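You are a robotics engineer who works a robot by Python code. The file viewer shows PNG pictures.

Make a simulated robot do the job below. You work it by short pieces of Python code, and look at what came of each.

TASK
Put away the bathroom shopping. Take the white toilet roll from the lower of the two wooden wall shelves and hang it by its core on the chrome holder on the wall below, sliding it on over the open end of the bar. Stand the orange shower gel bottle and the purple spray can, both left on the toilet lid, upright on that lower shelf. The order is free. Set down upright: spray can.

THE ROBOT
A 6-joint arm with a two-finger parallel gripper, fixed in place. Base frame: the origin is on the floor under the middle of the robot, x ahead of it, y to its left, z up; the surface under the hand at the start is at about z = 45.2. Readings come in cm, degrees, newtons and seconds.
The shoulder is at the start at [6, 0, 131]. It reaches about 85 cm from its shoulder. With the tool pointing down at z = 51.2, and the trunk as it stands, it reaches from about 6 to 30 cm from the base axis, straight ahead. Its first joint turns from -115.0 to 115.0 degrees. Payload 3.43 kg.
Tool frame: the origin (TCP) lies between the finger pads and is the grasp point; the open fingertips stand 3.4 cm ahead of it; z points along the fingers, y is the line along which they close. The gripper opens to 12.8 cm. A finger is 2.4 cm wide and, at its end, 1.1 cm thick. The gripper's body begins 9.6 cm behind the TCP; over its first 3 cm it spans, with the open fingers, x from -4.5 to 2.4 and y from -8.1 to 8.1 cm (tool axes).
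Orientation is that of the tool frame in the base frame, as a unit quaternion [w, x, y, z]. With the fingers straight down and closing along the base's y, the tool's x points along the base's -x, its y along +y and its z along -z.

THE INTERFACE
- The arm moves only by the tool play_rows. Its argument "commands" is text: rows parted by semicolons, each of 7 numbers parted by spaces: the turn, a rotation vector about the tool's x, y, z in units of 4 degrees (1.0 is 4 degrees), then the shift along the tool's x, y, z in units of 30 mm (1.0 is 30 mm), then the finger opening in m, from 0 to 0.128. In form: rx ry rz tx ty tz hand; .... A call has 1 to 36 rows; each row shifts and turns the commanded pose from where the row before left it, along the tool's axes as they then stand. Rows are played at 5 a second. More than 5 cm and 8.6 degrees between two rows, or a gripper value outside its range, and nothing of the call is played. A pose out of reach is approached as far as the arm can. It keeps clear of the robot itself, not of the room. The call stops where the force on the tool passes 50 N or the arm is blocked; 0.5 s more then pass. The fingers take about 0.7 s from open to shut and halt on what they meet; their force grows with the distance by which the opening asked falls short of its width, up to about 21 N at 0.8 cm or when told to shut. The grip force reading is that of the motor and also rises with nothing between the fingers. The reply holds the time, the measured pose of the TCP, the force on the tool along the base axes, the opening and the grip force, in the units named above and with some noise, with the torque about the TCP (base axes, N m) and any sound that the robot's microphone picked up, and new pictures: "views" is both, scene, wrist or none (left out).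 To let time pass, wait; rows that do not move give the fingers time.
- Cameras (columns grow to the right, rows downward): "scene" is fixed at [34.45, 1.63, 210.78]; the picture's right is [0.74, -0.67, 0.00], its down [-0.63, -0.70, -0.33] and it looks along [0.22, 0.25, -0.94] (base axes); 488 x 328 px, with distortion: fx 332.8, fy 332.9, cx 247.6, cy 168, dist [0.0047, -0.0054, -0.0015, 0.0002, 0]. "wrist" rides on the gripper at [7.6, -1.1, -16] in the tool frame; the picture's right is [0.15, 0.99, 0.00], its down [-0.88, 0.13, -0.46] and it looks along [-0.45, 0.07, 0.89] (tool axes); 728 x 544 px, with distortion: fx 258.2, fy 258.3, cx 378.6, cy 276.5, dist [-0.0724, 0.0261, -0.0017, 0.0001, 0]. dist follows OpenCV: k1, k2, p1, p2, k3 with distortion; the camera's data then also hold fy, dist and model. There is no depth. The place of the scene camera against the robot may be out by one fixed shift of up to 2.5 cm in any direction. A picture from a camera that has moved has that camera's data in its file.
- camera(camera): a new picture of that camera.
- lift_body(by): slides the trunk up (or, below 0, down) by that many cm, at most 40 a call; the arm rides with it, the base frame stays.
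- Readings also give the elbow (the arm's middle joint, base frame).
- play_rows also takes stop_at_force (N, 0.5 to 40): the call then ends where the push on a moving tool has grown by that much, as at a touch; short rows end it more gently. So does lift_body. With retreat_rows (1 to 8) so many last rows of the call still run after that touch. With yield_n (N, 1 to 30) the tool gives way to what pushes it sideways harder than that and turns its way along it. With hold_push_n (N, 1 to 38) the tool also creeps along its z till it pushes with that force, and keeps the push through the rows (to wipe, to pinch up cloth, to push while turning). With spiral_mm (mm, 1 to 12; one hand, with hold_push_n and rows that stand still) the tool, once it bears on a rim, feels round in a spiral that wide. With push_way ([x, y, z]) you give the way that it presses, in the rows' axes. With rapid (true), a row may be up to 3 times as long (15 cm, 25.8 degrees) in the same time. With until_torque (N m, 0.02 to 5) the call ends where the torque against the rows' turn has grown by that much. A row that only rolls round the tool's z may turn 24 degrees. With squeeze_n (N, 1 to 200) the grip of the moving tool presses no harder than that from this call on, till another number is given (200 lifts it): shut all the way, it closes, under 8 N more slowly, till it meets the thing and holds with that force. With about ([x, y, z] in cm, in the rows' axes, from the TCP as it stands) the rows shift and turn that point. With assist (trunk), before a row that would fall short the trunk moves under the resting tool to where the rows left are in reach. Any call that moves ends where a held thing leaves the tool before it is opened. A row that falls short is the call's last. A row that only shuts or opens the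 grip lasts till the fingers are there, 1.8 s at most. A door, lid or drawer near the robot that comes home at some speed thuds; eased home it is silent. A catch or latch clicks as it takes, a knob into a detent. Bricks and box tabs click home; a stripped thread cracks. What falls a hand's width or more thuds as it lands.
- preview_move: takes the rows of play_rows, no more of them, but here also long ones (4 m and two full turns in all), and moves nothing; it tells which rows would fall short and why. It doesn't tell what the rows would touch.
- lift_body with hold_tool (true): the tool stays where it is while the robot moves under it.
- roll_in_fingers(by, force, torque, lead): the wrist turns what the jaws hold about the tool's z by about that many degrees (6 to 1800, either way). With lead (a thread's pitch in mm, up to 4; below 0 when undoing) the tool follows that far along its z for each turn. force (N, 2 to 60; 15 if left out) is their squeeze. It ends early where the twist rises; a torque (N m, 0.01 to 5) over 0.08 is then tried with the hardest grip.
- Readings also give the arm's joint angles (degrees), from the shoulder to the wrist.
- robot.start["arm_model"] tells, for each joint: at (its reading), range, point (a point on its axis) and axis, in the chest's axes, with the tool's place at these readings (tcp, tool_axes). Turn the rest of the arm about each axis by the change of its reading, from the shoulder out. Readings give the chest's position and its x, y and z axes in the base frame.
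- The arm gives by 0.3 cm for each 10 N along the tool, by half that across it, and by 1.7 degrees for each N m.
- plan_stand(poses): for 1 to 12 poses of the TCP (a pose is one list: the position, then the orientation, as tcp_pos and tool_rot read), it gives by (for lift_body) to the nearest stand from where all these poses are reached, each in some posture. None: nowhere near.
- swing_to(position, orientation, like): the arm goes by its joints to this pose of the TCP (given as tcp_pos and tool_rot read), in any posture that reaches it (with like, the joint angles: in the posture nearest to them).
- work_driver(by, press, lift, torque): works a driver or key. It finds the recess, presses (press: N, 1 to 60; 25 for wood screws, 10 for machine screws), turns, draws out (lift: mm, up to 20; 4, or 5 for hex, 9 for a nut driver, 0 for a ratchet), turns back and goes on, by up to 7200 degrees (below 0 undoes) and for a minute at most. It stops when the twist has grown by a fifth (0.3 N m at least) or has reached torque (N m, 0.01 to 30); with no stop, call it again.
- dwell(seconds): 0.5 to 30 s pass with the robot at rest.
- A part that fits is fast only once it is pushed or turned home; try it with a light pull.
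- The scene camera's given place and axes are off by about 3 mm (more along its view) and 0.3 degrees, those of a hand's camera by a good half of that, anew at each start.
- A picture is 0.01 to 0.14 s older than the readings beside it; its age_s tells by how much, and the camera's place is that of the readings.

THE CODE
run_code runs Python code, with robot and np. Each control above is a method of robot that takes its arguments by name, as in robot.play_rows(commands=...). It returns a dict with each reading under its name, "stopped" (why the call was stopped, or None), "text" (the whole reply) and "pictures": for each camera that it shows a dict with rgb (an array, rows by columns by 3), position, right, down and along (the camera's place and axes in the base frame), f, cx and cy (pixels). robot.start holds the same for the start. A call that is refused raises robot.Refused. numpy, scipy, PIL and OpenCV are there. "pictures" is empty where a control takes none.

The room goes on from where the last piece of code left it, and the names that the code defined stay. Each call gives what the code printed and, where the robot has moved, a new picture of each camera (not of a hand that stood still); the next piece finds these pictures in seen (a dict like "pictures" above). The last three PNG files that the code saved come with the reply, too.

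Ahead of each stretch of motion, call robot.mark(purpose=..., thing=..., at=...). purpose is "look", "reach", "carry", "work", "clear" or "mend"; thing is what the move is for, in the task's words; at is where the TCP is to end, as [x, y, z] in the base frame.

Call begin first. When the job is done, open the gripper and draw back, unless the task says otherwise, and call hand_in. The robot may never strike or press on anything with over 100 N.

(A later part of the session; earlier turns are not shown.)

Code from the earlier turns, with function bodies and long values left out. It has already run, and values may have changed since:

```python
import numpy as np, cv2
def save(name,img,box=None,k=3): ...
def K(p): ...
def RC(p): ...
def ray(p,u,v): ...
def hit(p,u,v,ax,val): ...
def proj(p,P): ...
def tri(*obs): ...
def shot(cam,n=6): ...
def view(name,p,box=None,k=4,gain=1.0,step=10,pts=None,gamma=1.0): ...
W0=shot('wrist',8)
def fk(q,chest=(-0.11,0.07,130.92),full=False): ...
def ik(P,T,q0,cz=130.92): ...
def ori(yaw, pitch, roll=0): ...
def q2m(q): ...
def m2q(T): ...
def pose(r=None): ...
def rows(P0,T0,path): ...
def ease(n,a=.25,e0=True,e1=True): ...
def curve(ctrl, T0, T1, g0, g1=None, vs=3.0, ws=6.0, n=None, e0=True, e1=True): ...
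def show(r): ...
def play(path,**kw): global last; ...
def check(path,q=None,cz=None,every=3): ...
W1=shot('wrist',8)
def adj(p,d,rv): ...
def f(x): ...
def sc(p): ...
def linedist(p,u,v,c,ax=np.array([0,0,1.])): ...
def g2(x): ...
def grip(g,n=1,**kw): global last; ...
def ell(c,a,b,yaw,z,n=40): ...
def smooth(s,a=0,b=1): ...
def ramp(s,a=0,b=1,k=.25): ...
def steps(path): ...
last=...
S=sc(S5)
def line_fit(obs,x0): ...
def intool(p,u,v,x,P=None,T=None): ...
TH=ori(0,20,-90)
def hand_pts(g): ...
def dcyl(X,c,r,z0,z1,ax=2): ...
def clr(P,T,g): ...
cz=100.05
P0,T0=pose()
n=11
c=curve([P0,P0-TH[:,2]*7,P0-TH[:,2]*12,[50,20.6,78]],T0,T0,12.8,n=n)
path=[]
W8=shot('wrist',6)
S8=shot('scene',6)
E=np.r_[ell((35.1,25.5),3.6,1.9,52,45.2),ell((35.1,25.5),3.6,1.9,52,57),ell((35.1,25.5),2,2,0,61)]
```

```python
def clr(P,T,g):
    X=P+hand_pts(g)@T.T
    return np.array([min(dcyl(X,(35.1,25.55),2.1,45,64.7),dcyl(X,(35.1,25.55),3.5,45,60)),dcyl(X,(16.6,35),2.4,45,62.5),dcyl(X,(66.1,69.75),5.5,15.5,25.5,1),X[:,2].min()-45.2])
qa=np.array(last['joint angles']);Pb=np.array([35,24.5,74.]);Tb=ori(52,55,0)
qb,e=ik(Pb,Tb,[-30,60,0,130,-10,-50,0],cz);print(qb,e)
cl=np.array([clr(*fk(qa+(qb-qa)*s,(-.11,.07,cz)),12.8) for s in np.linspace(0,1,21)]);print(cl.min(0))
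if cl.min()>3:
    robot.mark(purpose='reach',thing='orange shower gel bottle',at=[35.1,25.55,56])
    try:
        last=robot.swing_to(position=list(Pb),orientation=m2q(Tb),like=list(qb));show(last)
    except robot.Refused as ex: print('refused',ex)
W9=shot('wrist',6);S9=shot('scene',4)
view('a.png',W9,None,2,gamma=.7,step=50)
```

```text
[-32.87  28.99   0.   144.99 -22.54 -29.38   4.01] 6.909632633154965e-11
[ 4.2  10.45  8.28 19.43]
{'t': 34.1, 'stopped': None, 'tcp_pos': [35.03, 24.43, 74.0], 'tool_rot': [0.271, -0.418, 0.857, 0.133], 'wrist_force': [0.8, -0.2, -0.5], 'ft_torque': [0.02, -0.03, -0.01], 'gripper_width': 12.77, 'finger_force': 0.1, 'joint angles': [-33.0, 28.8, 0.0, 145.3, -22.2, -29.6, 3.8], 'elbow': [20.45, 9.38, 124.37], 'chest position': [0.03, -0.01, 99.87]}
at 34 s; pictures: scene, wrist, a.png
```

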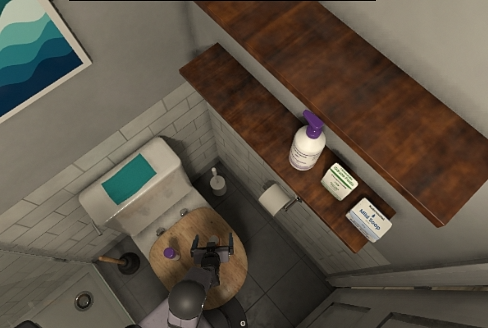

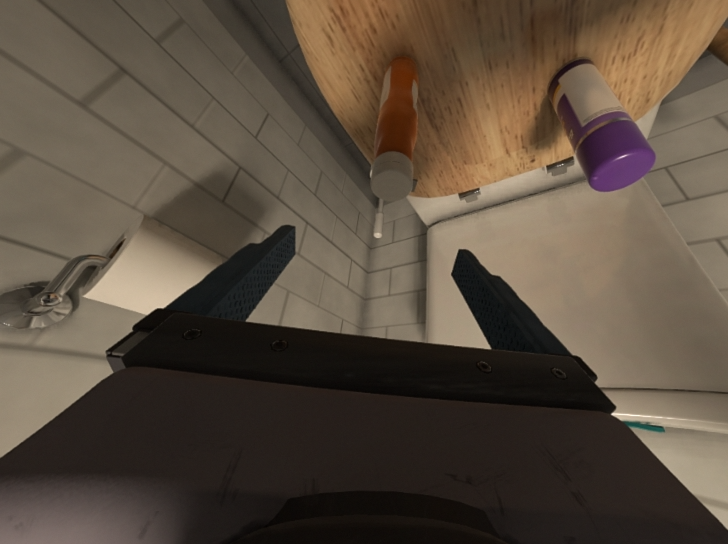

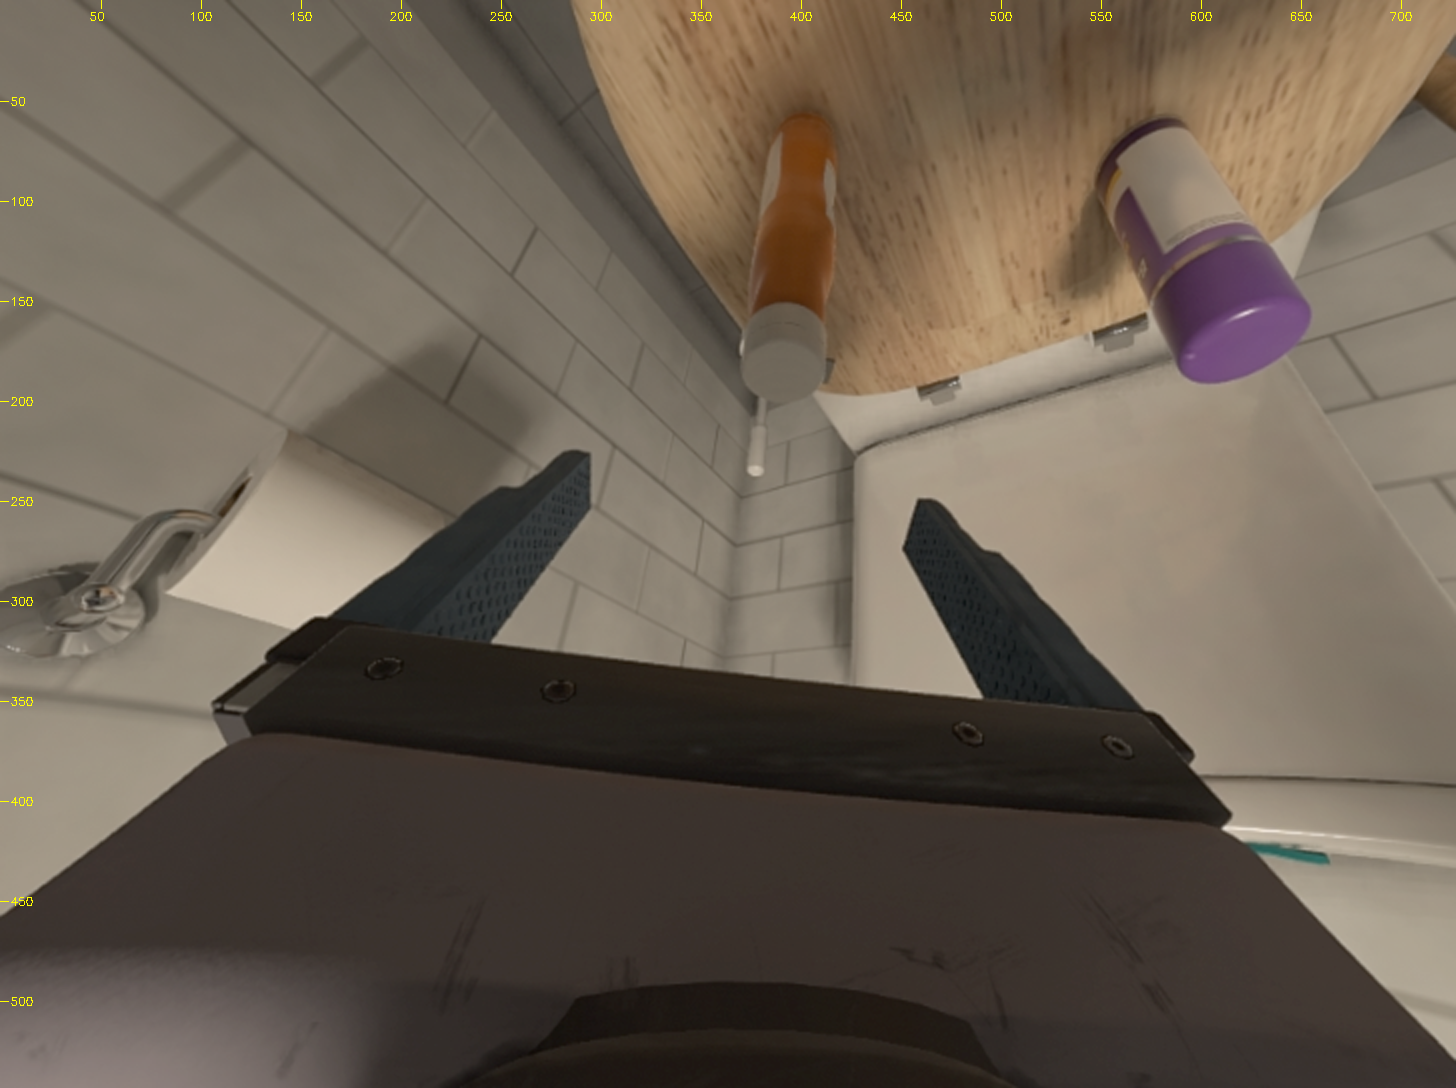

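```python
print('gel',tri((W8,643,352),(W0,395.6,179.6),(W9,391.3,186)))
print('can',tri((S,169,252.3),(W0,429.3,129.6),(W9,621.5,168.5)))
E=np.r_[ell((35.1,25.55),3.3,2,52,45.2),ell((35.1,25.55),3.1,1.85,52,53),ell((35.1,25.55),3.4,2.1,52,57),ell((35.1,25.55),1.9,1.9,0,64.6)]
view('a.png',W9,(350,45,440,215),7,gamma=.7,pts=proj(W9,E))
E=np.r_[ell((16.7,34.8),2.35,2.35,52,45.2),ell((16.7,34.8),2.35,2.35,0,60.5)]
view('b.png',W9,(530,45,670,205),7,gamma=.7,pts=proj(W9,E))
for pit in (30,35,40):
  for P in ([65,47,141],[65,44,141],[65,34,141],[65,45,144.5]):
    yaw=np.degrees(np.arctan2(P[1],P[0]-5.9))
    for y in (yaw,yaw-15):
        q,e=ik(np.array(P),ori(y,pit,0),[-30,40,0,70,0,20,0]);print(pit,P,round(y),q.round(),round(e,2))
```

```text
gel (array([35.15, 25.5 , 64.75]), [0.07, 0.08, 0.01])
can (array([16.78, 34.64, 62.22]), [0.04, 0.08, 0.06])
30 [65, 47, 141] 38 [-38.  45.   0.  44.   0.  31.  -0.] 0.0
30 [65, 47, 141] 23 [-44.  49.   0.  36. -29.  40.  33.] 0.0
30 [65, 44, 141] 37 [-37.  39.   0.  54.   0.  27.  -0.] 0.0
30 [65, 44, 141] 22 [-43.  42.   0.  49. -33.  35.  38.] 0.0
30 [65, 34, 141] 30 [-30.  26.   0.  76.   0.  18.  -0.] 0.0
30 [65, 34, 141] 15 [-37.  28.   0.  72. -43.  28.  50.] 0.0
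30 [65, 45, 144.5] 37 [-37.  43.   0.  41.   0.  36.  -0.] 0.0
30 [65, 45, 144.5] 22 [-43.  48.   0.  32. -26.  45.  30.] 0.0
35 [65, 47, 141] 38 [-38.  54.   0.  25.   0.  47.  -0.] 0.0
35 [65, 47, 141] 23 [-44.  60.   0.  13. -20.  55.  24.] 0.39
35 [65, 44, 141] 37 [-37.  44.   0.  43.   0.  39.  -0.] 0.0
35 [65, 44, 141] 22 [-42.  48.   0.  35. -23.  46.  29.] 0.0
35 [65, 34, 141] 30 [-30.  28.   0.  69.   0.  28.  -0.] 0.0
35 [65, 34, 141] 15 [-36.  30.   0.  65. -31.  36.  38.] 0.0
35 [65, 45, 144.5] 37 [-37.  56.   0.  13.   0.  56.  -0.] 0.08
35 [65, 45, 144.5] 22 [-43.  56.   0.  13. -20.  57.  23.] 0.65
40 [65, 47, 141] 38 [-38.  59.   0.  13.   0.  56.  -0.] 1.09
40 [65, 47, 141] 23 [-43.  59.   0.  13. -17.  57.  22.] 1.6
40 [65, 44, 141] 37 [-37.  57.   0.  15.   0.  58.  -0.] 0.0
40 [65, 44, 141] 22 [-42.  58.   0.  13. -17.  60.  22.] 0.51
40 [65, 34, 141] 30 [-30.  32.   0.  60.   0.  39.  -0.] 0.0
40 [65, 34, 141] 15 [-36.  34.   0.  56. -23.  44.  30.] 0.0
40 [65, 45, 144.5] 37 [-37.  55.   0.  13.   0.  58.  -0.] 1.39
40 [65, 45, 144.5] 22 [-42.  56.   0.  13. -17.  60.  21.] 1.88
at 34 s; pictures: a.png, b.png
```

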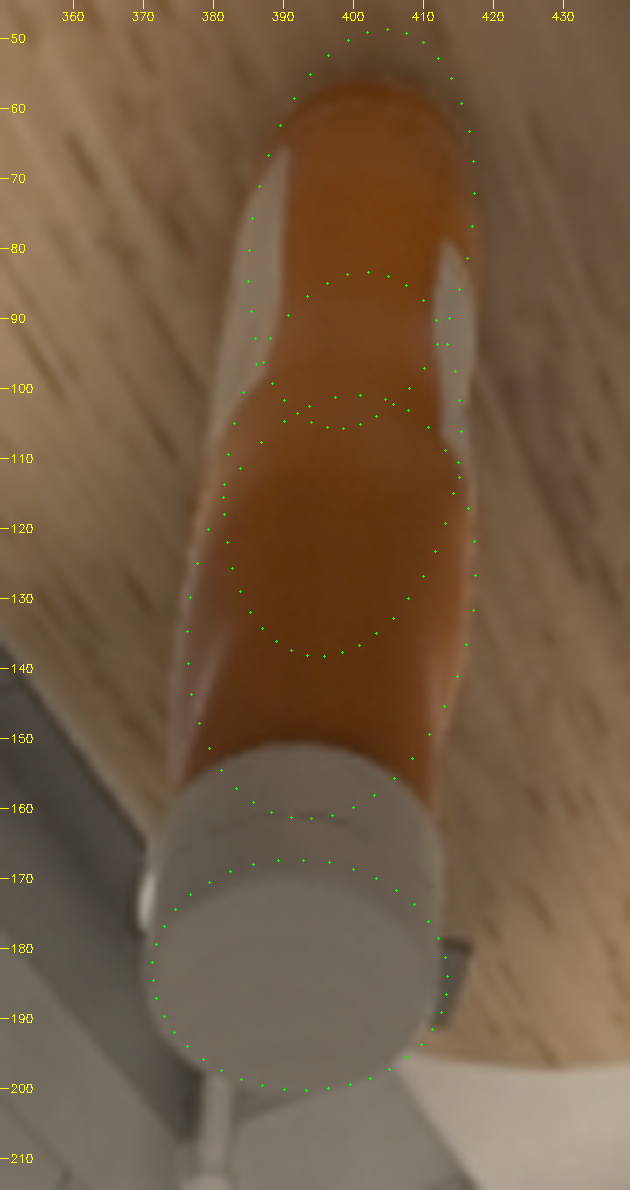

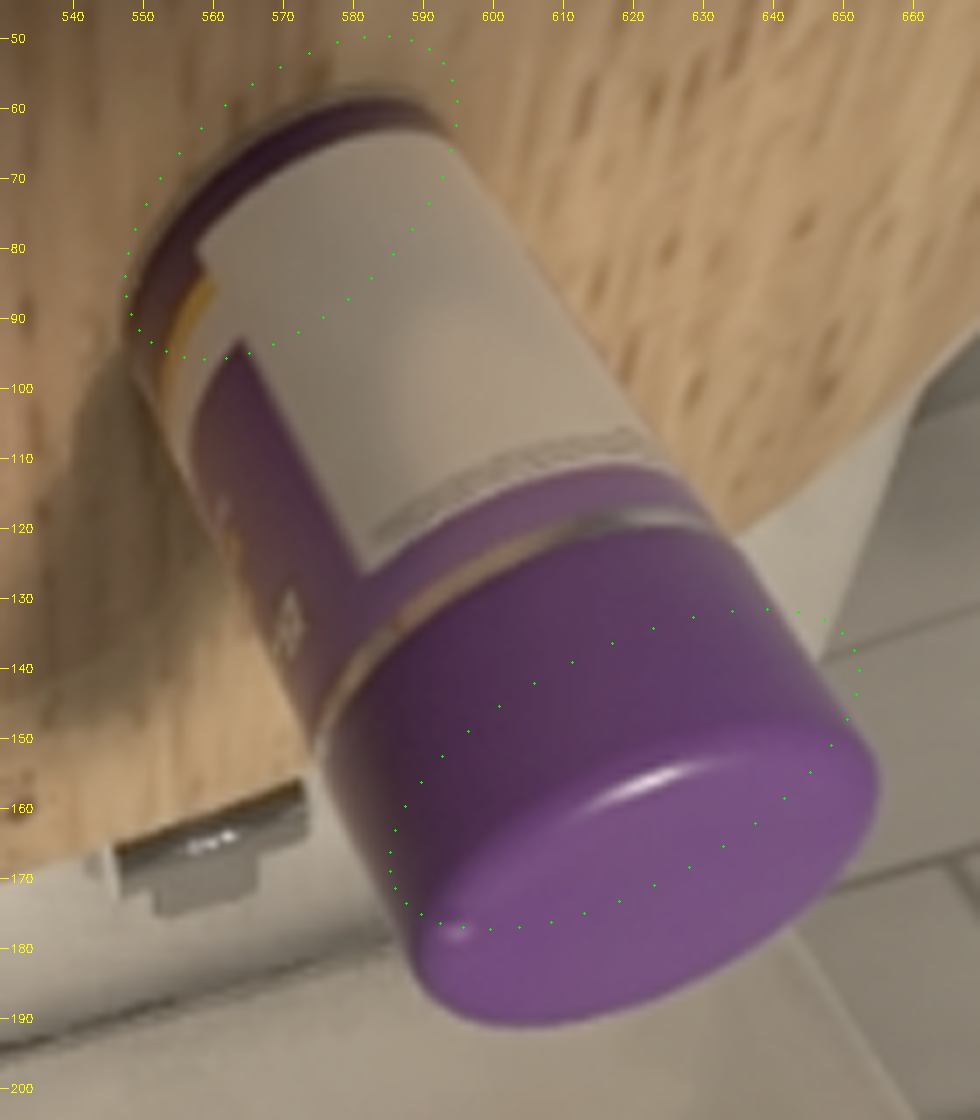

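```python
for z in (46,46.5,47):print(z,[np.linalg.norm(hit(W9,u,v,2,z)[:2]-[16.78,34.64]) for u,v in[(567,62.5),(558,70),(580,58.3)]],np.linalg.norm(hit(W9,403,55.5,2,z)[:2]-[35.15,25.5]))
print([linedist(W9,u,v,[16.78,34.64,0]) for u,v in[(556,111),(575,153),(610,88),(628,115)]])
P0,T0=pose();TG=ori(52,35,0);PG=np.array([35.17,25.52,56.0])
n=12
c=curve([P0,[35.4,25.7,65],PG],T0,T0,12.8,8.5,n=n);ss=ease(n)
path=[(P,ori(52,55-20*s**1.3,0),g) for (P,T,g),s in zip(c,ss)]
steps(path);check(path,every=1)
print(np.array([clr(*p) for p in path]).min(0))
pv=robot.preview_move(commands=rows(P0,T0,path))['text'];print(pv)
if pv.startswith('every row'):
    robot.mark(purpose='reach',thing='orange shower gel bottle',at=list(PG))
    play(path)
    W10=shot('wrist',6)
    view('a.png',W10,(200,30,560,380),3,gamma=.7,step=20)
```

```text
46 [np.float64(1.9288727561374819), np.float64(2.0228552522395673), np.float64(1.7899042684890702)] 2.8969076650783756
46.5 [np.float64(2.2391441803284784), np.float64(2.3197954930079927), np.float64(2.012552787845886)] 3.081611767027661
47 [np.float64(2.5502530009647613), np.float64(2.620635249034608), np.float64(2.2597103606941764)] 3.2663288303623235
[np.float64(-2.5052411913603607), np.float64(-2.512268491296835), np.float64(1.9889230074332365), np.float64(1.9735583178181748)]
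n 12 max step 1.82 max turn 2.46
0 [35.1 24.5 73.4] [-33.  30.   0. 145. -22. -30.   3.] err 0.00 elb [ 21.  10. 124.] wr [26. 13. 94.]
1 [35.1 24.7 72.3] [-33.  33.   0. 144. -20. -34.   1.] err 0.00 elb [ 22.  11. 123.] wr [26. 13. 93.]
2 [35.2 24.9 70.5] [-33.  39.   0. 143. -18. -40.  -1.] err 0.00 elb [ 24.  12. 121.] wr [26. 13. 90.]
3 [35.2 25.1 68.7] [-33.  44.   0. 142. -17. -46.  -3.] err 0.00 elb [ 26.  13. 119.] wr [25. 13. 88.]
4 [35.2 25.2 66.8] [-32.  50.   0. 141. -16. -52.  -5.] err 0.00 elb [ 27.  13. 116.] wr [25. 12. 86.]
5 [35.2 25.3 65. ] [-32.  56.   0. 139. -16. -57.  -6.] err 0.00 elb [ 28.  14. 114.] wr [25. 12. 83.]
6 [35.3 25.4 63.2] [-32.  62.   0. 136. -16. -63.  -7.] err 0.00 elb [ 30.  15. 111.] wr [24. 11. 81.]
7 [35.3 25.5 61.4] [-31.  68.   0. 134. -17. -68.  -8.] err 0.00 elb [ 31.  15. 108.] wr [24. 11. 78.]
8 [35.2 25.5 59.6] [-30.  74.   0. 130. -17. -73.  -9.] err 0.00 elb [ 31.  15. 105.] wr [23. 10. 76.]
9 [35.2 25.5 57.8] [-30.  80.   0. 126. -18. -77. -10.] err 0.00 elb [ 32.  15. 102.] wr [23. 10. 73.]
10 [35.2 25.5 56.6] [-29.  83.   0. 124. -19. -80. -10.] err 0.00 elb [ 32.  15. 100.] wr [23.  9. 71.]
11 [35.2 25.5 56. ] [-29.  85.   0. 122. -19. -81. -10.] err 0.00 elb [32. 15. 99.] wr [23.  9. 70.]
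[ 0.68 10.39 17.93  7.87]
every row is in reach
{'t': 36.9, 'stopped': None, 'tcp_pos': [35.23, 25.56, 56.17], 'tool_rot': [0.413, -0.39, 0.798, 0.201], 'wrist_force': [0.3, -0.2, 1.1], 'ft_torque': [0.01, 0.01, 0.0], 'gripper_width': 8.48, 'finger_force': 0.0, 'joint angles': [-29.3, 85.0, 0.0, 122.4, -18.7, -80.4, -10.4], 'elbow': [32.15, 14.7, 99.18], 'chest position': [0.03, -0.0, 99.87]}
["joints allow a turn about the tool's z of: [180.0, -160.0]"]
at 37 s; pictures: scene, wrist, a.png
```

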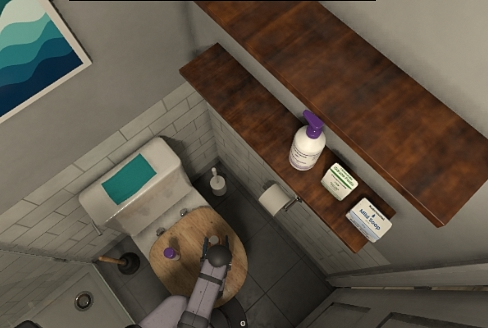

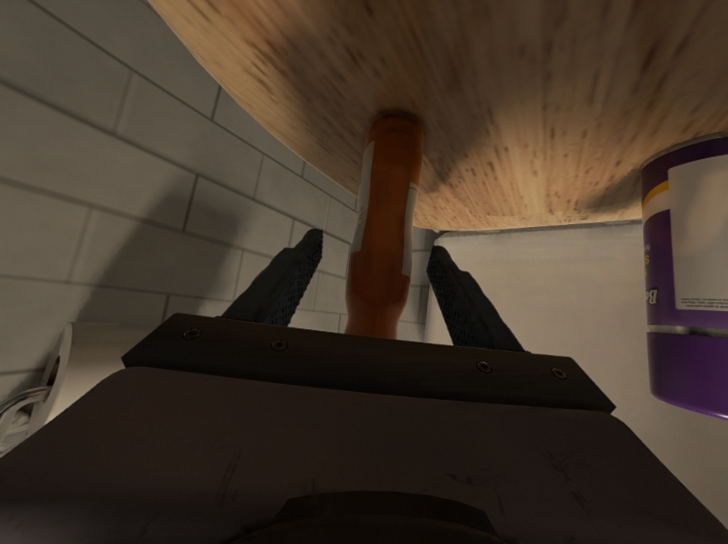

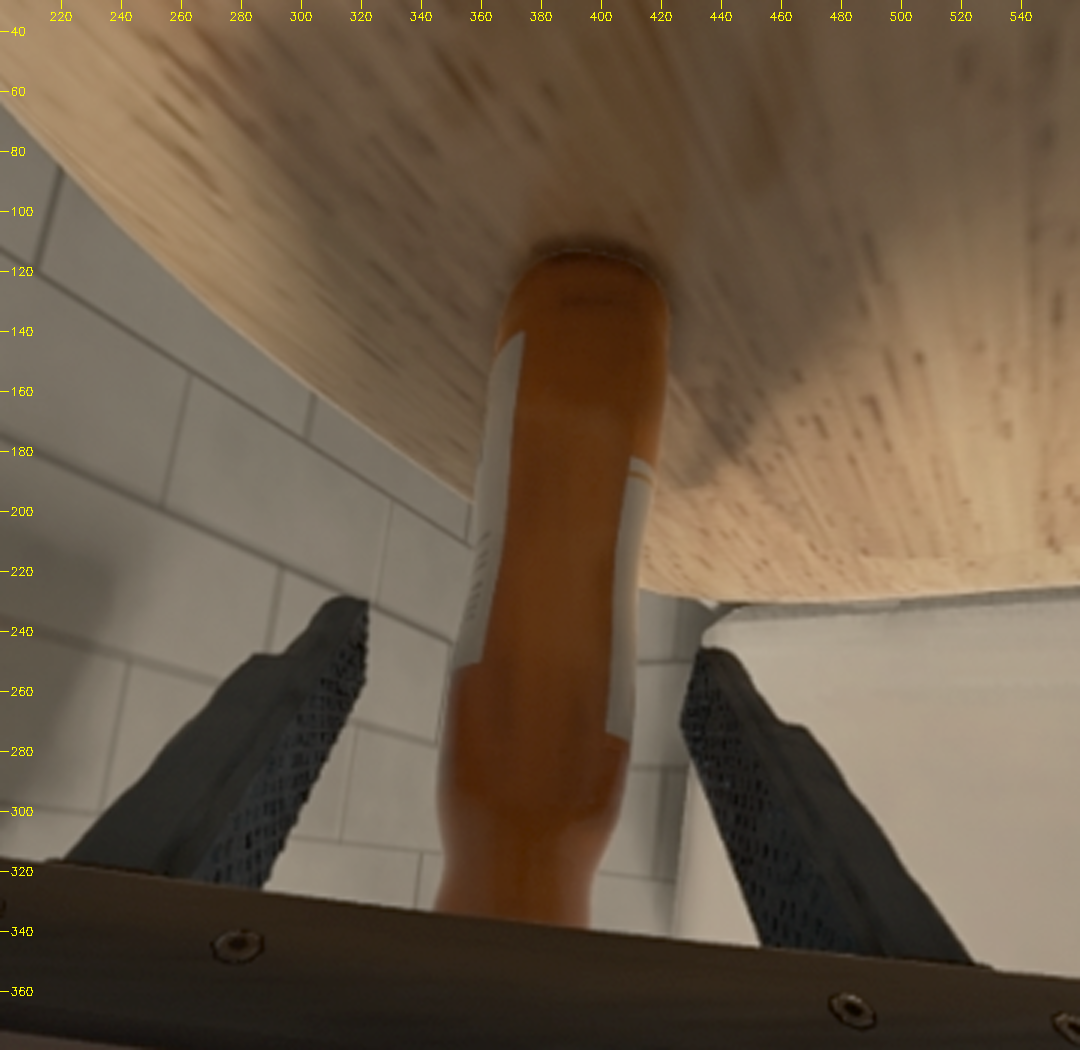

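```python
print('gel base',tri((W9,403,55.5),(W10,396,113)))
print([linedist(W10,u,v,[16.78,34.64,0]) for u,v in[(642.5,200),(646,320)]])
view('b.png',W10,(620,120,728,430),3,gamma=.7,step=20)
robot.mark(purpose='reach',thing='orange shower gel bottle',at=list(PG))
grip(0,squeeze_n=16)
W11=shot('wrist',4);Pg,Tg=pose()
if 3<last['gripper_width']<5:
    robot.mark(purpose='carry',thing='orange shower gel bottle',at=[65,46,139.3])
    last=robot.lift_body(by=31);show(last)
W12=shot('wrist',4)
view('a.png',W11,(280,80,480,360),3,gamma=.7,step=20)
view('c.png',W12,(280,80,480,360),3,gamma=.7,step=20)
```

```text
gel base (array([33.54, 22.97, 46.27]), [0.08, 0.08])
[np.float64(-2.5622882212324534), np.float64(-2.6161814348201458)]
{'t': 38.6, 'stopped': None, 'tcp_pos': [35.22, 25.57, 56.19], 'tool_rot': [0.413, -0.391, 0.798, 0.202], 'wrist_force': [-0.7, 0.9, 2.3], 'ft_torque': [0.0, -0.02, 0.0], 'gripper_width': 4.07, 'finger_force': 15.3, 'joint angles': [-29.3, 85.1, 0.0, 122.4, -18.7, -80.5, -10.4], 'elbow': [32.15, 14.7, 99.18], 'chest position': [0.01, -0.01, 99.87]}
['mean force: [-0.14, 0.25, 0.18]', "joints allow a turn about the tool's z of: [180.0, -160.0]"]
{'t': 43.9, 'stopped': None, 'tcp_pos': [35.2, 25.58, 87.07], 'tool_rot': [0.413, -0.39, 0.798, 0.202], 'wrist_force': [-1.2, -0.2, -1.9], 'ft_torque': [-0.05, 0.06, -0.04], 'gripper_width': 4.03, 'finger_force': 15.2, 'joint angles': [-29.5, 84.8, 0.0, 122.8, -18.5, -80.5, -10.4], 'elbow': [32.1, 14.58, 130.2], 'chest position': [0.06, 0.0, 130.63]}
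at 44 s; pictures: scene, wrist, b.png, a.png, c.png
```

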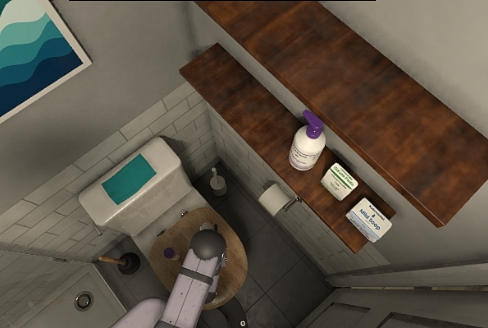

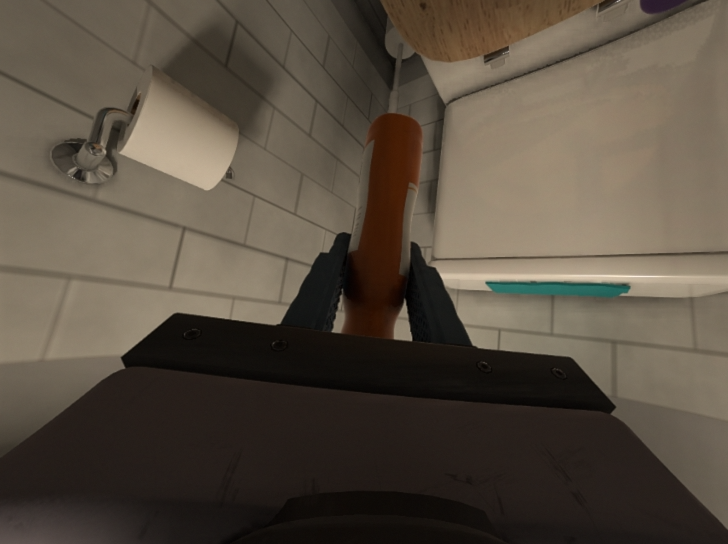

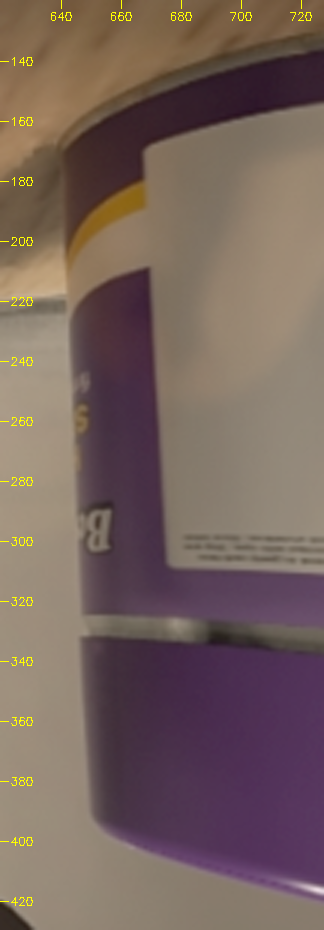

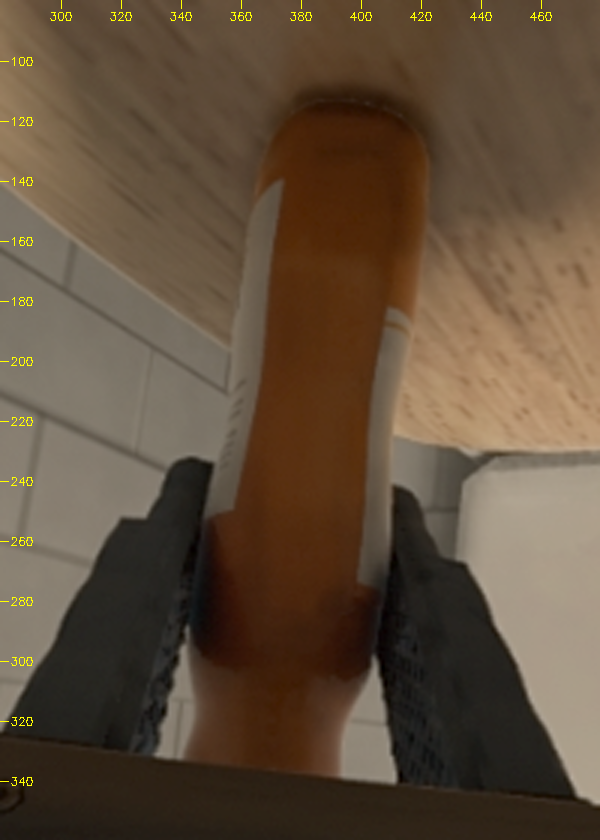

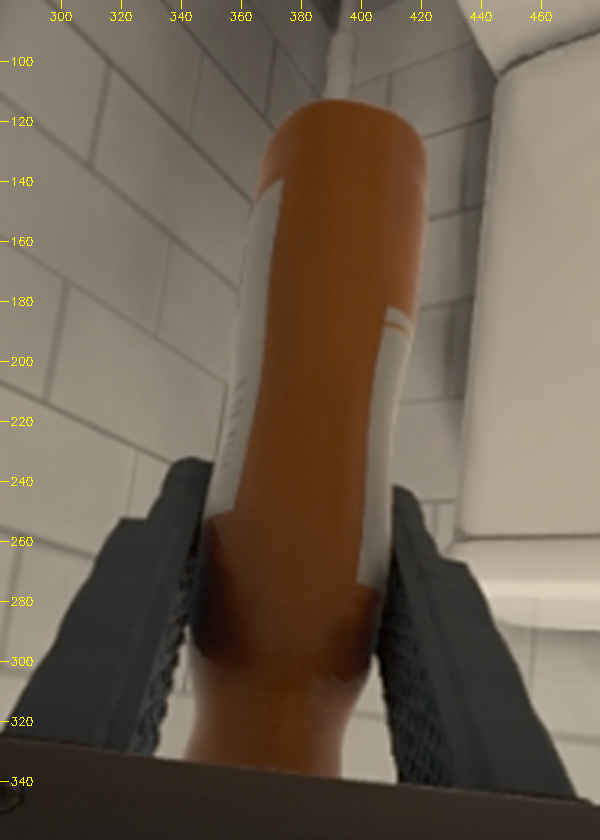

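```python
def radial(P): c=last['chest position'];return np.degrees(np.arctan2(P[1]-c[1],P[0]-6-c[0]))
P0,T0=pose()
n=32
c=curve([P0,[49,36,104],[46,33,132],[47,33,149],[61,42,145.5],[64.8,44,143.5],[64.8,44,141.2]],T0,T0,0,n=n)
path=[]
for i,(P,T,g) in enumerate(c):
    s=smooth((i+1)/n,0,.35);path.append((P,ori(52*(1-s)+s*radial(P),35,0),0))
steps(path);check(path,every=1)
print(robot.preview_move(commands=rows(P0,T0,path))['text'])
```

```text
n 32 max step 2.81 max turn 1.56
0 [35.5 25.8 87.5] [-30.  83.   0. 123. -18. -80. -10.] err 0.00 elb [ 32.  15. 131.] wr [ 23.  10. 102.]
1 [36.1 26.2 88.2] [-30.  82.   0. 124. -17. -79.  -9.] err 0.00 elb [ 32.  15. 131.] wr [ 23.  10. 103.]
2 [36.7 26.7 89.2] [-32.  79.   0. 125. -15. -78.  -8.] err 0.00 elb [ 31.  16. 133.] wr [ 24.  11. 104.]
3 [37.6 27.4 90.4] [-33.  76.   0. 126. -13. -76.  -6.] err 0.00 elb [ 31.  16. 134.] wr [ 24.  12. 105.]
4 [38.5 28.1 92.1] [-35.  73.   0. 127. -11. -74.  -4.] err 0.00 elb [ 30.  17. 136.] wr [ 25.  13. 106.]
5 [39.5 28.8 94. ] [-36.  68.   0. 128.  -8. -71.  -3.] err 0.00 elb [ 29.  17. 139.] wr [ 25.  14. 108.]
6 [40.6 29.6 96.4] [-37.  63.   0. 129.  -6. -67.  -2.] err 0.00 elb [ 28.  17. 141.] wr [ 26.  15. 111.]
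7 [41.5 30.3 99. ] [-38.  57.   0. 131.  -4. -63.  -1.] err 0.00 elb [ 27.  17. 144.] wr [ 26.  16. 113.]
8 [ 42.4  30.9 101.6] [-39.  51.   0. 132.  -2. -58.  -0.] err 0.00 elb [ 26.  16. 146.] wr [ 27.  17. 116.]
9 [ 43.1  31.4 104.2] [-40.  46.   0. 133.  -1. -53.   0.] err 0.00 elb [ 24.  15. 149.] wr [ 28.  18. 119.]
10 [ 43.8  31.8 106.9] [-40.  40.   0. 133.  -0. -48.   0.] err 0.00 elb [ 23.  14. 151.] wr [ 28.  19. 121.]
11 [ 44.4  32.2 109.6] [-40.  35.   0. 133.  -0. -43.   0.] err 0.00 elb [ 21.  13. 153.] wr [ 29.  19. 124.]
12 [ 45.   32.6 112.4] [-40.  30.   0. 133.  -0. -38.   0.] err 0.00 elb [ 20.  11. 155.] wr [ 29.  19. 127.]
13 [ 45.5  32.9 115.1] [-40.  25.   0. 132.  -0. -32.   0.] err 0.00 elb [ 18.  10. 156.] wr [ 30.  20. 129.]
14 [ 46.1  33.2 117.8] [-39.  21.   0. 130.  -1. -26.   0.] err 0.00 elb [ 17.   9. 157.] wr [ 30.  20. 132.]
15 [ 46.6  33.5 120.6] [-39.  17.   0. 128.  -1. -21.   0.] err 0.00 elb [ 15.   8. 158.] wr [ 31.  20. 135.]
16 [ 47.1  33.8 123.3] [-39.  14.   0. 126.  -1. -15.   1.] err 0.00 elb [ 14.   7. 159.] wr [ 31.  21. 138.]
17 [ 47.7  34.1 126.1] [-39.  11.   0. 123.  -1.  -9.   1.] err 0.00 elb [ 13.   6. 159.] wr [ 32.  21. 140.]
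18 [ 48.4  34.5 128.8] [-39.   9.   0. 119.  -4.  -4.   3.] err 0.00 elb [ 12.   5. 159.] wr [ 32.  21. 143.]
19 [ 49.1  34.9 131.4] [-39.   8.   0. 115.   7.   2.  -7.] err 0.00 elb [ 12.   5. 160.] wr [ 33.  22. 146.]
20 [ 50.   35.3 134.1] [-39.   8.   0. 110.   2.   7.  -2.] err 0.00 elb [ 12.   5. 160.] wr [ 34.  22. 148.]
21 [ 51.   35.9 136.6] [-38.   8.   0. 104.   1.  12.  -1.] err 0.00 elb [ 12.   5. 159.] wr [ 35.  23. 151.]
22 [ 52.4  36.7 139. ] [-38.  10.   0.  98.   1.  17.  -1.] err 0.00 elb [ 13.   5. 159.] wr [ 36.  24. 153.]
23 [ 54.   37.6 141. ] [-38.  13.   0.  90.   0.  22.  -1.] err 0.00 elb [ 14.   6. 159.] wr [ 38.  25. 155.]
24 [ 56.   38.8 142.6] [-38.  17.   0.  81.   0.  27.  -0.] err 0.00 elb [ 16.   8. 158.] wr [ 40.  26. 157.]
25 [ 58.1  40.1 143.6] [-37.  23.   0.  71.   0.  31.  -0.] err 0.00 elb [ 18.   9. 157.] wr [ 42.  28. 158.]
26 [ 60.2  41.3 143.9] [-37.  28.   0.  62.   0.  34.  -0.] err 0.00 elb [ 20.  10. 155.] wr [ 44.  29. 158.]
27 [ 61.9  42.3 143.7] [-37.  34.   0.  54.   0.  37.  -0.] err 0.00 elb [ 21.  12. 153.] wr [ 45.  30. 158.]
28 [ 63.2  43.1 143.2] [-37.  38.   0.  47.   0.  39.  -0.] err 0.00 elb [ 23.  13. 152.] wr [ 47.  31. 158.]
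29 [ 64.2  43.6 142.5] [-37.  42.   0.  43.   0.  41.  -0.] err 0.00 elb [ 24.  13. 150.] wr [ 48.  31. 157.]
30 [ 64.7  43.9 141.8] [-37.  43.   0.  41.   0.  41.  -0.] err 0.00 elb [ 24.  14. 150.] wr [ 48.  32. 156.]
31 [ 64.8  44.  141.2] [-37.  44.   0.  42.   0.  39.  -0.] err 0.00 elb [ 24.  14. 150.] wr [ 48.  32. 156.]
every row is in reach
at 44 s; pictures: scene, wrist
```

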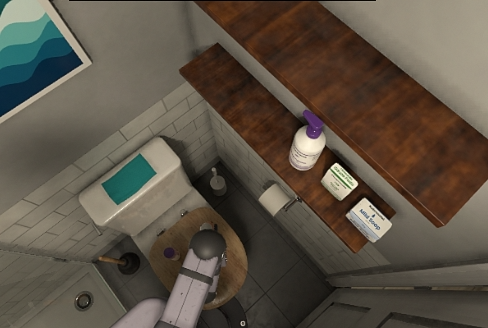

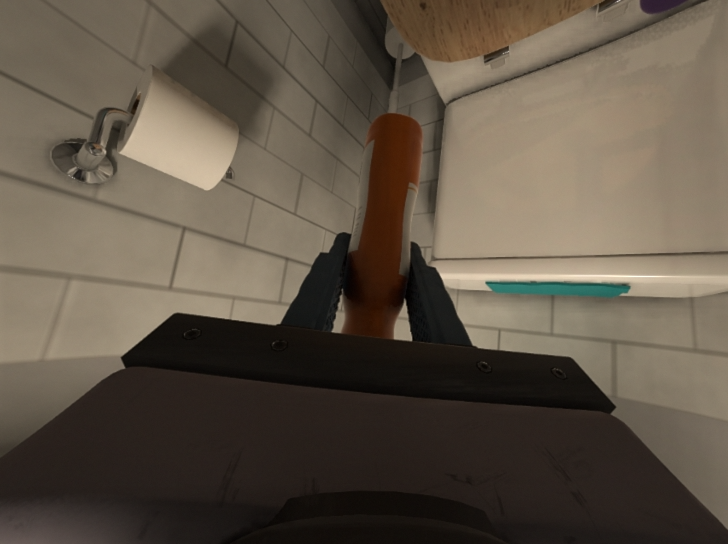

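```python
c=curve([P0,[49,36,104],[44,32,134],[45,32,154],[60,41,144.5],[64.8,44,143.5],[64.8,44,141.0]],T0,T0,0,n=n)
path=[]
for i,(P,T,g) in enumerate(c):
    s=smooth((i+1)/n,0,.35);path.append((P,ori(52*(1-s)+s*radial(P),35,0),0))
def edgeclr(path,drop,r):
    Ps=np.array([p[0] for p in path]);Ps=np.r_[Ps,(Ps[1:]+Ps[:-1])/2];Ps=Ps[Ps[:,0]<61]
    return np.hypot(np.maximum(57.5-Ps[:,0]-r,0),np.maximum(Ps[:,2]-drop-129.9,0)).min()
ec=edgeclr(path,9.9,3.2);print(ec);steps(path);check(path,every=4)
pv=robot.preview_move(commands=rows(P0,T0,path))['text'];print(pv)
if ec>2.5 and pv.startswith('every row'):
    robot.mark(purpose='carry',thing='orange shower gel bottle',at=[64.8,44,139.8])
    play(path)
    W13=shot('wrist',4);S13=shot('scene',4)
    view('a.png',W13,(280,80,480,360),3,gamma=.7,step=20)
    view('b.png',S13,(160,20,330,170),6,gamma=.7)
```

```text
3.0078272007225126
n 32 max step 2.9 max turn 1.55
0 [35.5 25.8 87.5] [-30.  83.   0. 123. -18. -80. -10.] err 0.00 elb [ 32.  15. 131.] wr [ 23.  10. 102.]
4 [38.5 28.1 92.3] [-35.  72.   0. 127. -11. -74.  -4.] err 0.00 elb [ 30.  17. 136.] wr [ 25.  13. 107.]
8 [ 42.1  30.8 102.3] [-39.  50.   0. 133.  -2. -58.  -0.] err 0.00 elb [ 25.  16. 147.] wr [ 27.  17. 117.]
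12 [ 44.3  32.2 113.6] [-40.  27.   0. 134.  -0. -36.   0.] err 0.00 elb [ 19.  11. 156.] wr [ 29.  19. 128.]
16 [ 46.   33.2 125.1] [-39.  10.   0. 128.  -1. -12.   1.] err 0.00 elb [ 12.   5. 159.] wr [ 30.  20. 139.]
20 [ 48.7  34.6 136.2] [-39.   4.   0. 111.   1.  10.  -1.] err 0.00 elb [ 10.   4. 160.] wr [ 33.  22. 151.]
24 [ 55.6  38.5 144.2] [-38.  17.   0.  79.   0.  29.  -0.] err 0.00 elb [ 15.   7. 158.] wr [ 39.  26. 159.]
28 [ 63.1  43.  143. ] [-37.  38.   0.  48.   0.  39.  -0.] err 0.00 elb [ 23.  13. 152.] wr [ 47.  31. 157.]
31 [ 64.8  44.  141. ] [-37.  43.   0.  43.   0.  39.  -0.] err 0.00 elb [ 24.  14. 150.] wr [ 48.  32. 155.]
every row is in reach
{'t': 50.6, 'stopped': None, 'tcp_pos': [64.64, 43.7, 141.06], 'tool_rot': [0.439, -0.279, 0.842, 0.145], 'wrist_force': [0.7, -0.5, -2.5], 'ft_torque': [0.02, 0.01, 0.0], 'gripper_width': 4.03, 'finger_force': 14.9, 'joint angles': [-36.8, 41.9, 0.0, 45.6, -0.3, 37.3, 0.3], 'elbow': [23.63, 13.39, 150.66], 'chest position': [0.07, -0.01, 130.63]}
["joints allow a turn about the tool's z of: [170.0, -170.0]"]
at 51 s; pictures: scene, wrist, a.png, b.png
```

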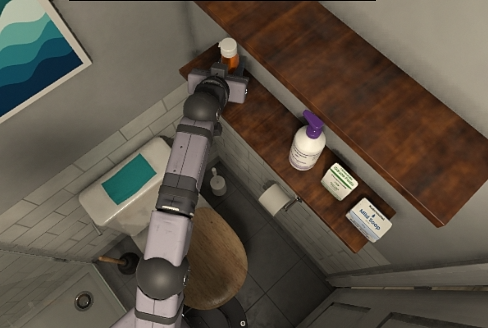

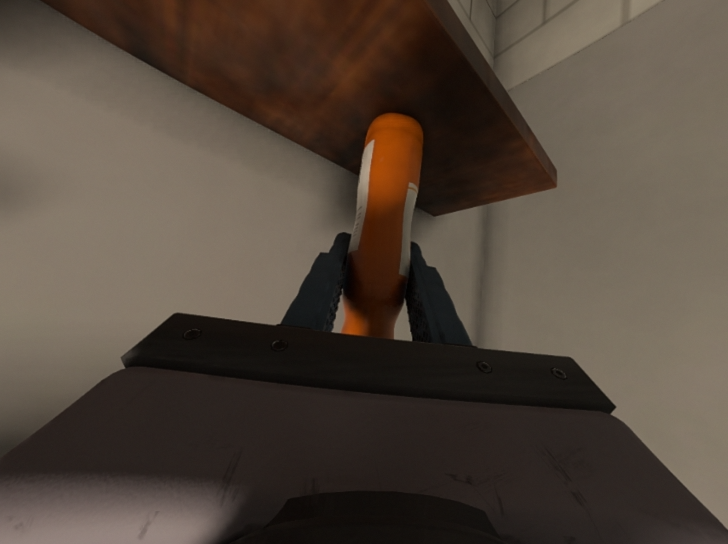

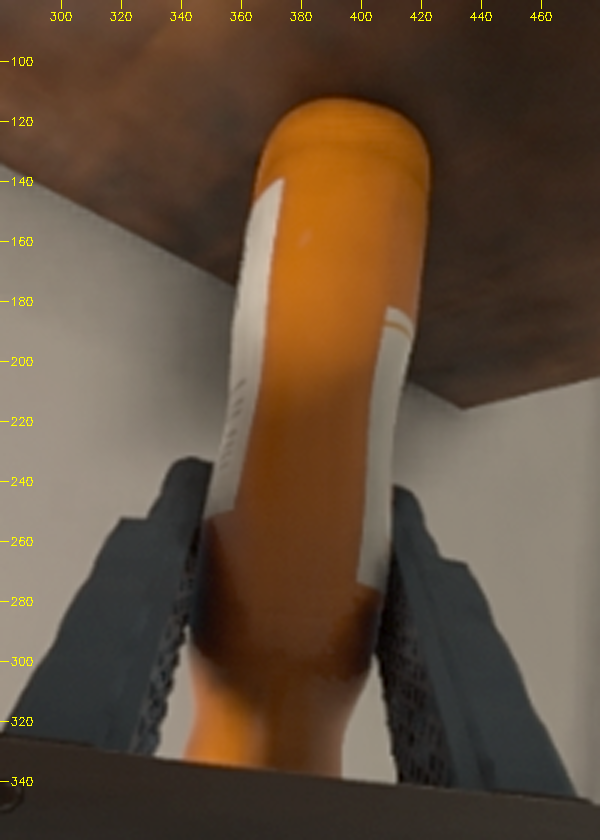

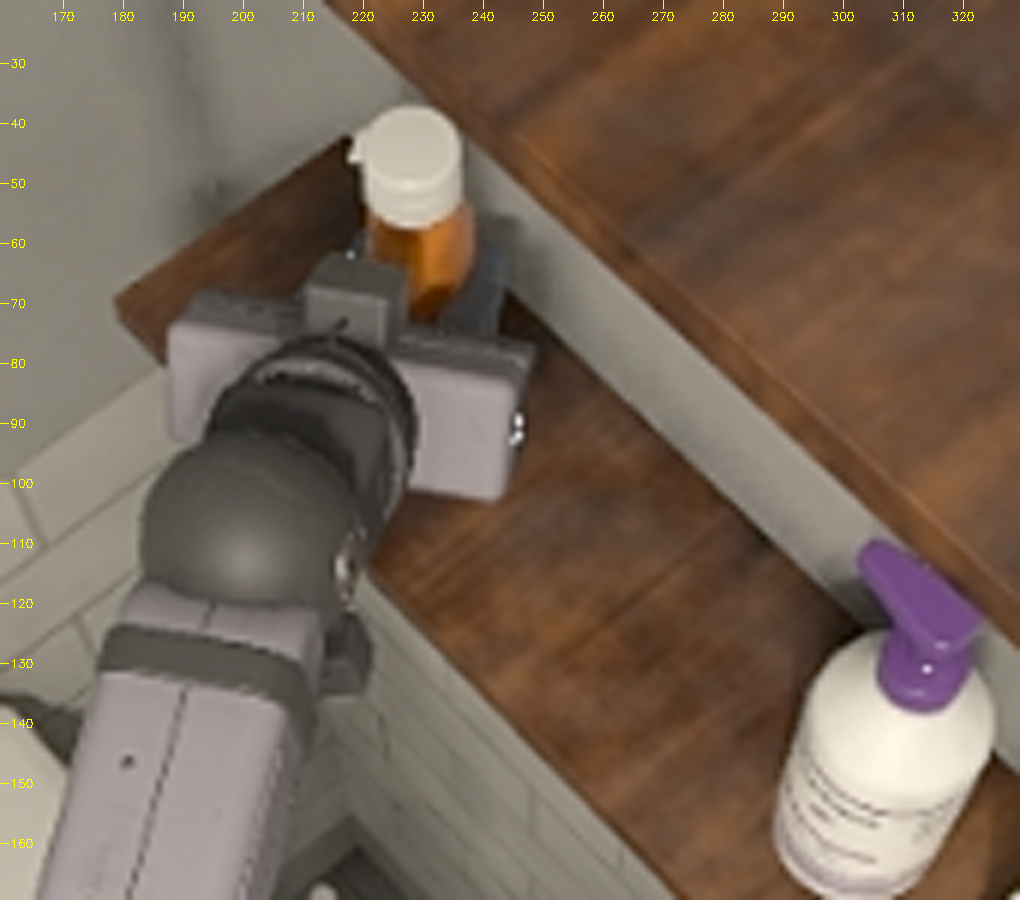

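```python
print(tri((W13,556.5,187),(W1,672.5,232.5)))
P0,T0=pose()
path=[(P0-[0,0,.15*i],T0,0) for i in range(1,13)]
robot.mark(purpose='carry',thing='orange shower gel bottle',at=[64.7,43.8,139.8])
play(path,stop_at_force=3)
W14=shot('wrist',4)
view('a.png',W14,(280,80,480,360),3,gamma=.7,step=20)
print(np.mean([robot.camera(camera='scene').get('wrist_force',[np.nan]*3) for i in range(6)],0))
```

```text
(array([ 58.34,  60.05, 129.73]), [0.02, 0.02])
{'t': 53.0, 'stopped': "stopped in row 10: the force on the tool changed by as much as was asked; the commanded pose now lies on the row's line, as far along as the tool got", 'tcp_pos': [64.63, 43.85, 140.15], 'tool_rot': [0.439, -0.278, 0.842, 0.144], 'wrist_force': [-0.1, 0.5, -0.3], 'ft_torque': [-0.04, 0.02, 0.0], 'gripper_width': 4.03, 'finger_force': 15.3, 'joint angles': [-36.9, 41.8, 0.0, 47.4, -0.4, 35.5, 0.4], 'elbow': [24.09, 13.22, 150.54], 'chest position': [0.03, -0.02, 130.63]}
["joints allow a turn about the tool's z of: [170.0, -170.0]", "stopped in row 10: the force on the tool changed by as much as was asked; the commanded pose now lies on the row's line, as far along as the tool got"]
[nan nan nan]
at 53 s; pictures: scene, wrist, a.png
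```

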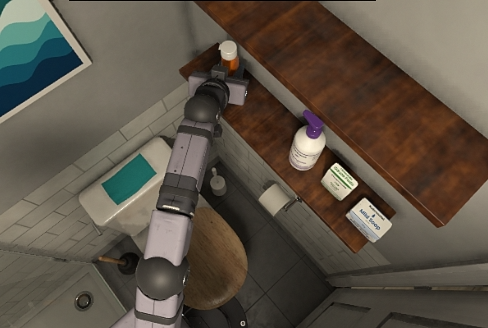

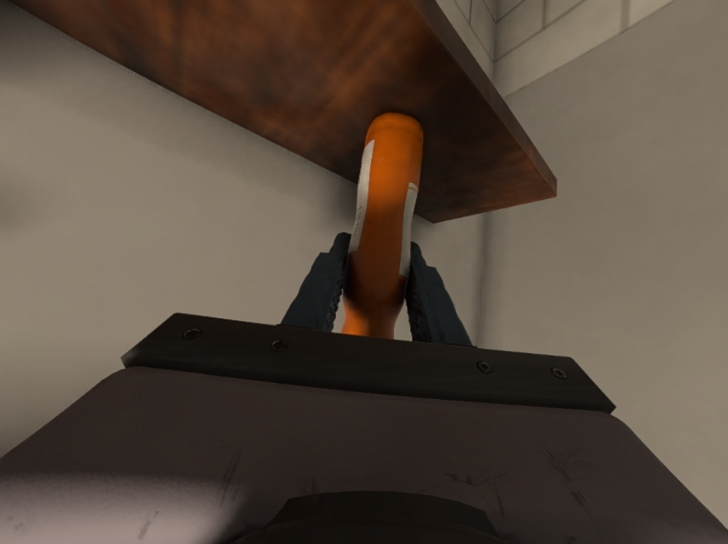

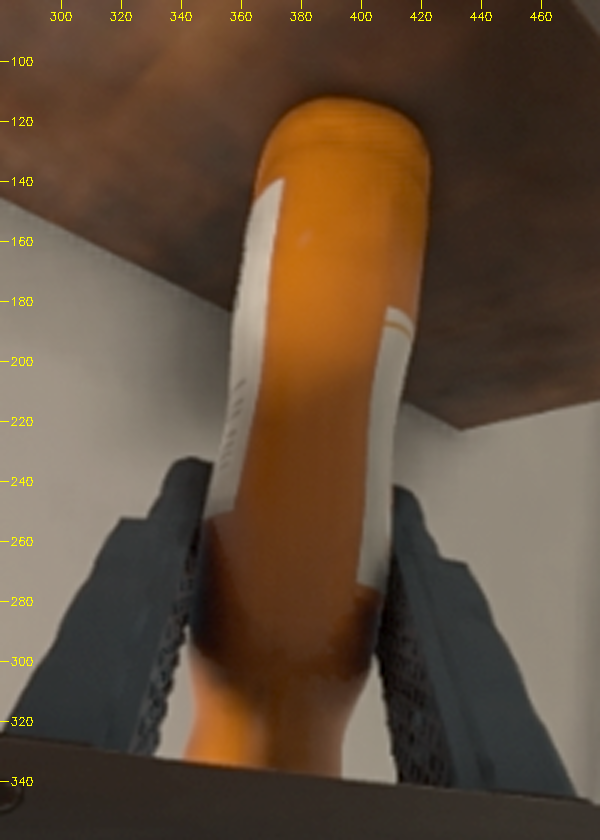

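```python
PC=np.array([17.0,34.7,54.2])
print(robot.plan_stand(poses=[list(PC)+m2q(ori(72.4,35,0)),[17,34.7,69]+m2q(ori(72.4,35,0))])['text'])
P0,T0=pose();n=30
u=np.array([np.cos(np.radians(36.8)),np.sin(np.radians(36.8)),0])
c=curve([P0,P0-u*12+[0,0,2],P0-u*22+[0,0,3],[40,35,122],[22,38,108],[17,34.7,100]],T0,T0,8.5,n=n)
path=[(P,ori(radial(P),35,0),g) for P,T,g in c]
steps(path);check(path,every=2)
def clr2(P,T,g):
    X=P+hand_pts(g)@T.T
    return np.array([dcyl(X,(64.6,43.8),2.2,130,148.5),np.hypot(np.maximum(57.5-X[:,0],0),np.maximum(np.abs(X[:,2]-129)-1.2,0)).min(),dcyl(X,(65.16,16),3.7,130,151),72.7-X[:,0].max()])
cl=np.array([clr2(*p) for p in path]).min(0);print(cl)
pv=robot.preview_move(commands=rows(P0,T0,path))['text'];print(pv)
if cl.min()>1.5 and pv.startswith('every row'):
    robot.mark(purpose='clear',thing='orange shower gel bottle',at=list(path[7][0]))
    grip(8.5)
    play(path[:8])
    W15=shot('wrist',2)
    robot.mark(purpose='reach',thing='purple spray can',at=list(PC))
    if last['stopped'] is None: play(path[8:])
    view('a.png',W15,None,1,gamma=.7,step=50)
```

```text
by: None
n 30 max step 2.77 max turn 2.34
0 [ 64.2  43.5 140.2] [-37.  40.   0.  50.   0.  35.  -0.] err 0.00 elb [ 23.  13. 151.] wr [ 48.  31. 155.]
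2 [ 62.3  42.1 140.6] [-37.  34.   0.  60.   0.  31.  -0.] err 0.00 elb [ 21.  12. 153.] wr [ 46.  30. 155.]
4 [ 59.3  40.  140.9] [-37.  25.   0.  74.   0.  27.  -0.] err 0.00 elb [ 18.   9. 156.] wr [ 43.  28. 155.]
6 [ 54.8  37.3 140.2] [-37.  14.   0.  90.   1.  21.  -1.] err 0.00 elb [ 14.   7. 159.] wr [ 39.  25. 155.]
8 [ 50.2  35.6 137.8] [-39.   6.   0. 105.   1.  14.  -1.] err 0.00 elb [ 11.   4. 160.] wr [ 34.  23. 152.]
10 [ 46.1  34.8 134.2] [-41.   2.   0. 117.   2.   6.  -2.] err 0.00 elb [  9.   3. 160.] wr [ 31.  21. 149.]
12 [ 42.4  34.6 130.1] [-43.   0.   0. 128.  -5.  -3.   5.] err 0.00 elb [  9.   3. 160.] wr [ 27.  20. 145.]
14 [ 38.8  34.8 125.9] [-46.   1.   0. 136.  -1. -12.   1.] err 0.00 elb [  9.   3. 160.] wr [ 25.  20. 140.]
16 [ 35.2  35.1 121.7] [-50.   5.   0. 143.  -1. -23.   1.] err 0.00 elb [ 10.   5. 160.] wr [ 22.  19. 136.]
18 [ 31.7  35.5 117.4] [-54.  12.   0. 147.  -1. -33.   0.] err 0.37 elb [ 11.   8. 159.] wr [ 20.  19. 132.]
19 [ 29.9  35.6 115.3] [-56.  16.   0. 147.  -1. -36.   0.] err 1.12 elb [ 12.   9. 158.] wr [ 19.  20. 130.]
20 [ 28.1  35.8 113.2] [-58.  20.   0. 147.  -1. -40.   0.] err 1.73 elb [ 13.  12. 157.] wr [ 18.  20. 128.]
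21 [ 26.3  35.9 111.1] [-60.  26.   0. 147.  -1. -44.   0.] err 2.19 elb [ 14.  14. 156.] wr [ 18.  20. 126.]
22 [ 24.5  35.9 109.1] [-62.  32.   0. 147.  -1. -51.   0.] err 2.47 elb [ 15.  17. 154.] wr [ 16.  20. 124.]
23 [ 22.7  35.9 107. ] [-65.  39.   0. 147.  -1. -59.  -0.] err 2.53 elb [ 15.  19. 152.] wr [ 15.  20. 121.]
24 [ 21.1  35.8 105.2] [-67.  45.   0. 147.  -1. -67.  -0.] err 2.37 elb [ 15.  22. 149.] wr [ 14.  19. 119.]
25 [ 19.7  35.6 103.6] [-68.  51.   0. 147.  -1. -73.  -0.] err 2.08 elb [ 15.  24. 147.] wr [ 13.  18. 117.]
26 [ 18.6  35.4 102.3] [-70.  55.   0. 147.  -1. -78.  -0.] err 1.75 elb [ 15.  25. 145.] wr [ 12.  17. 115.]
27 [ 17.9  35.1 101.2] [-71.  58.   0. 147.  -1. -81.  -0.] err 1.45 elb [ 15.  26. 143.] wr [ 12.  16. 114.]
28 [ 17.3  34.9 100.5] [-71.  60.   0. 147.  -1. -83.  -0.] err 1.21 elb [ 15.  26. 142.] wr [ 11.  16. 114.]
29 [ 17.   34.7 100. ] [-72.  62.   0. 147.  -1. -85.  -0.] err 1.06 elb [ 15.  26. 142.] wr [ 11.  16. 113.]
[ 2.04  5.15 10.82  2.56]
would fall short: row 19, 20, 21, 22, 23, 24, 25, 26, 27, 28, 29 (row 19: joint 3 at its end (1 is at the shoulder); short by 1.6 cm and 1.0 degrees; the last pose is in reach with the trunk moved by -70.0 cm; with assist the robot looks for a place from which the rows are in reach)
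at 53 s; pictures: scene, wrist
```

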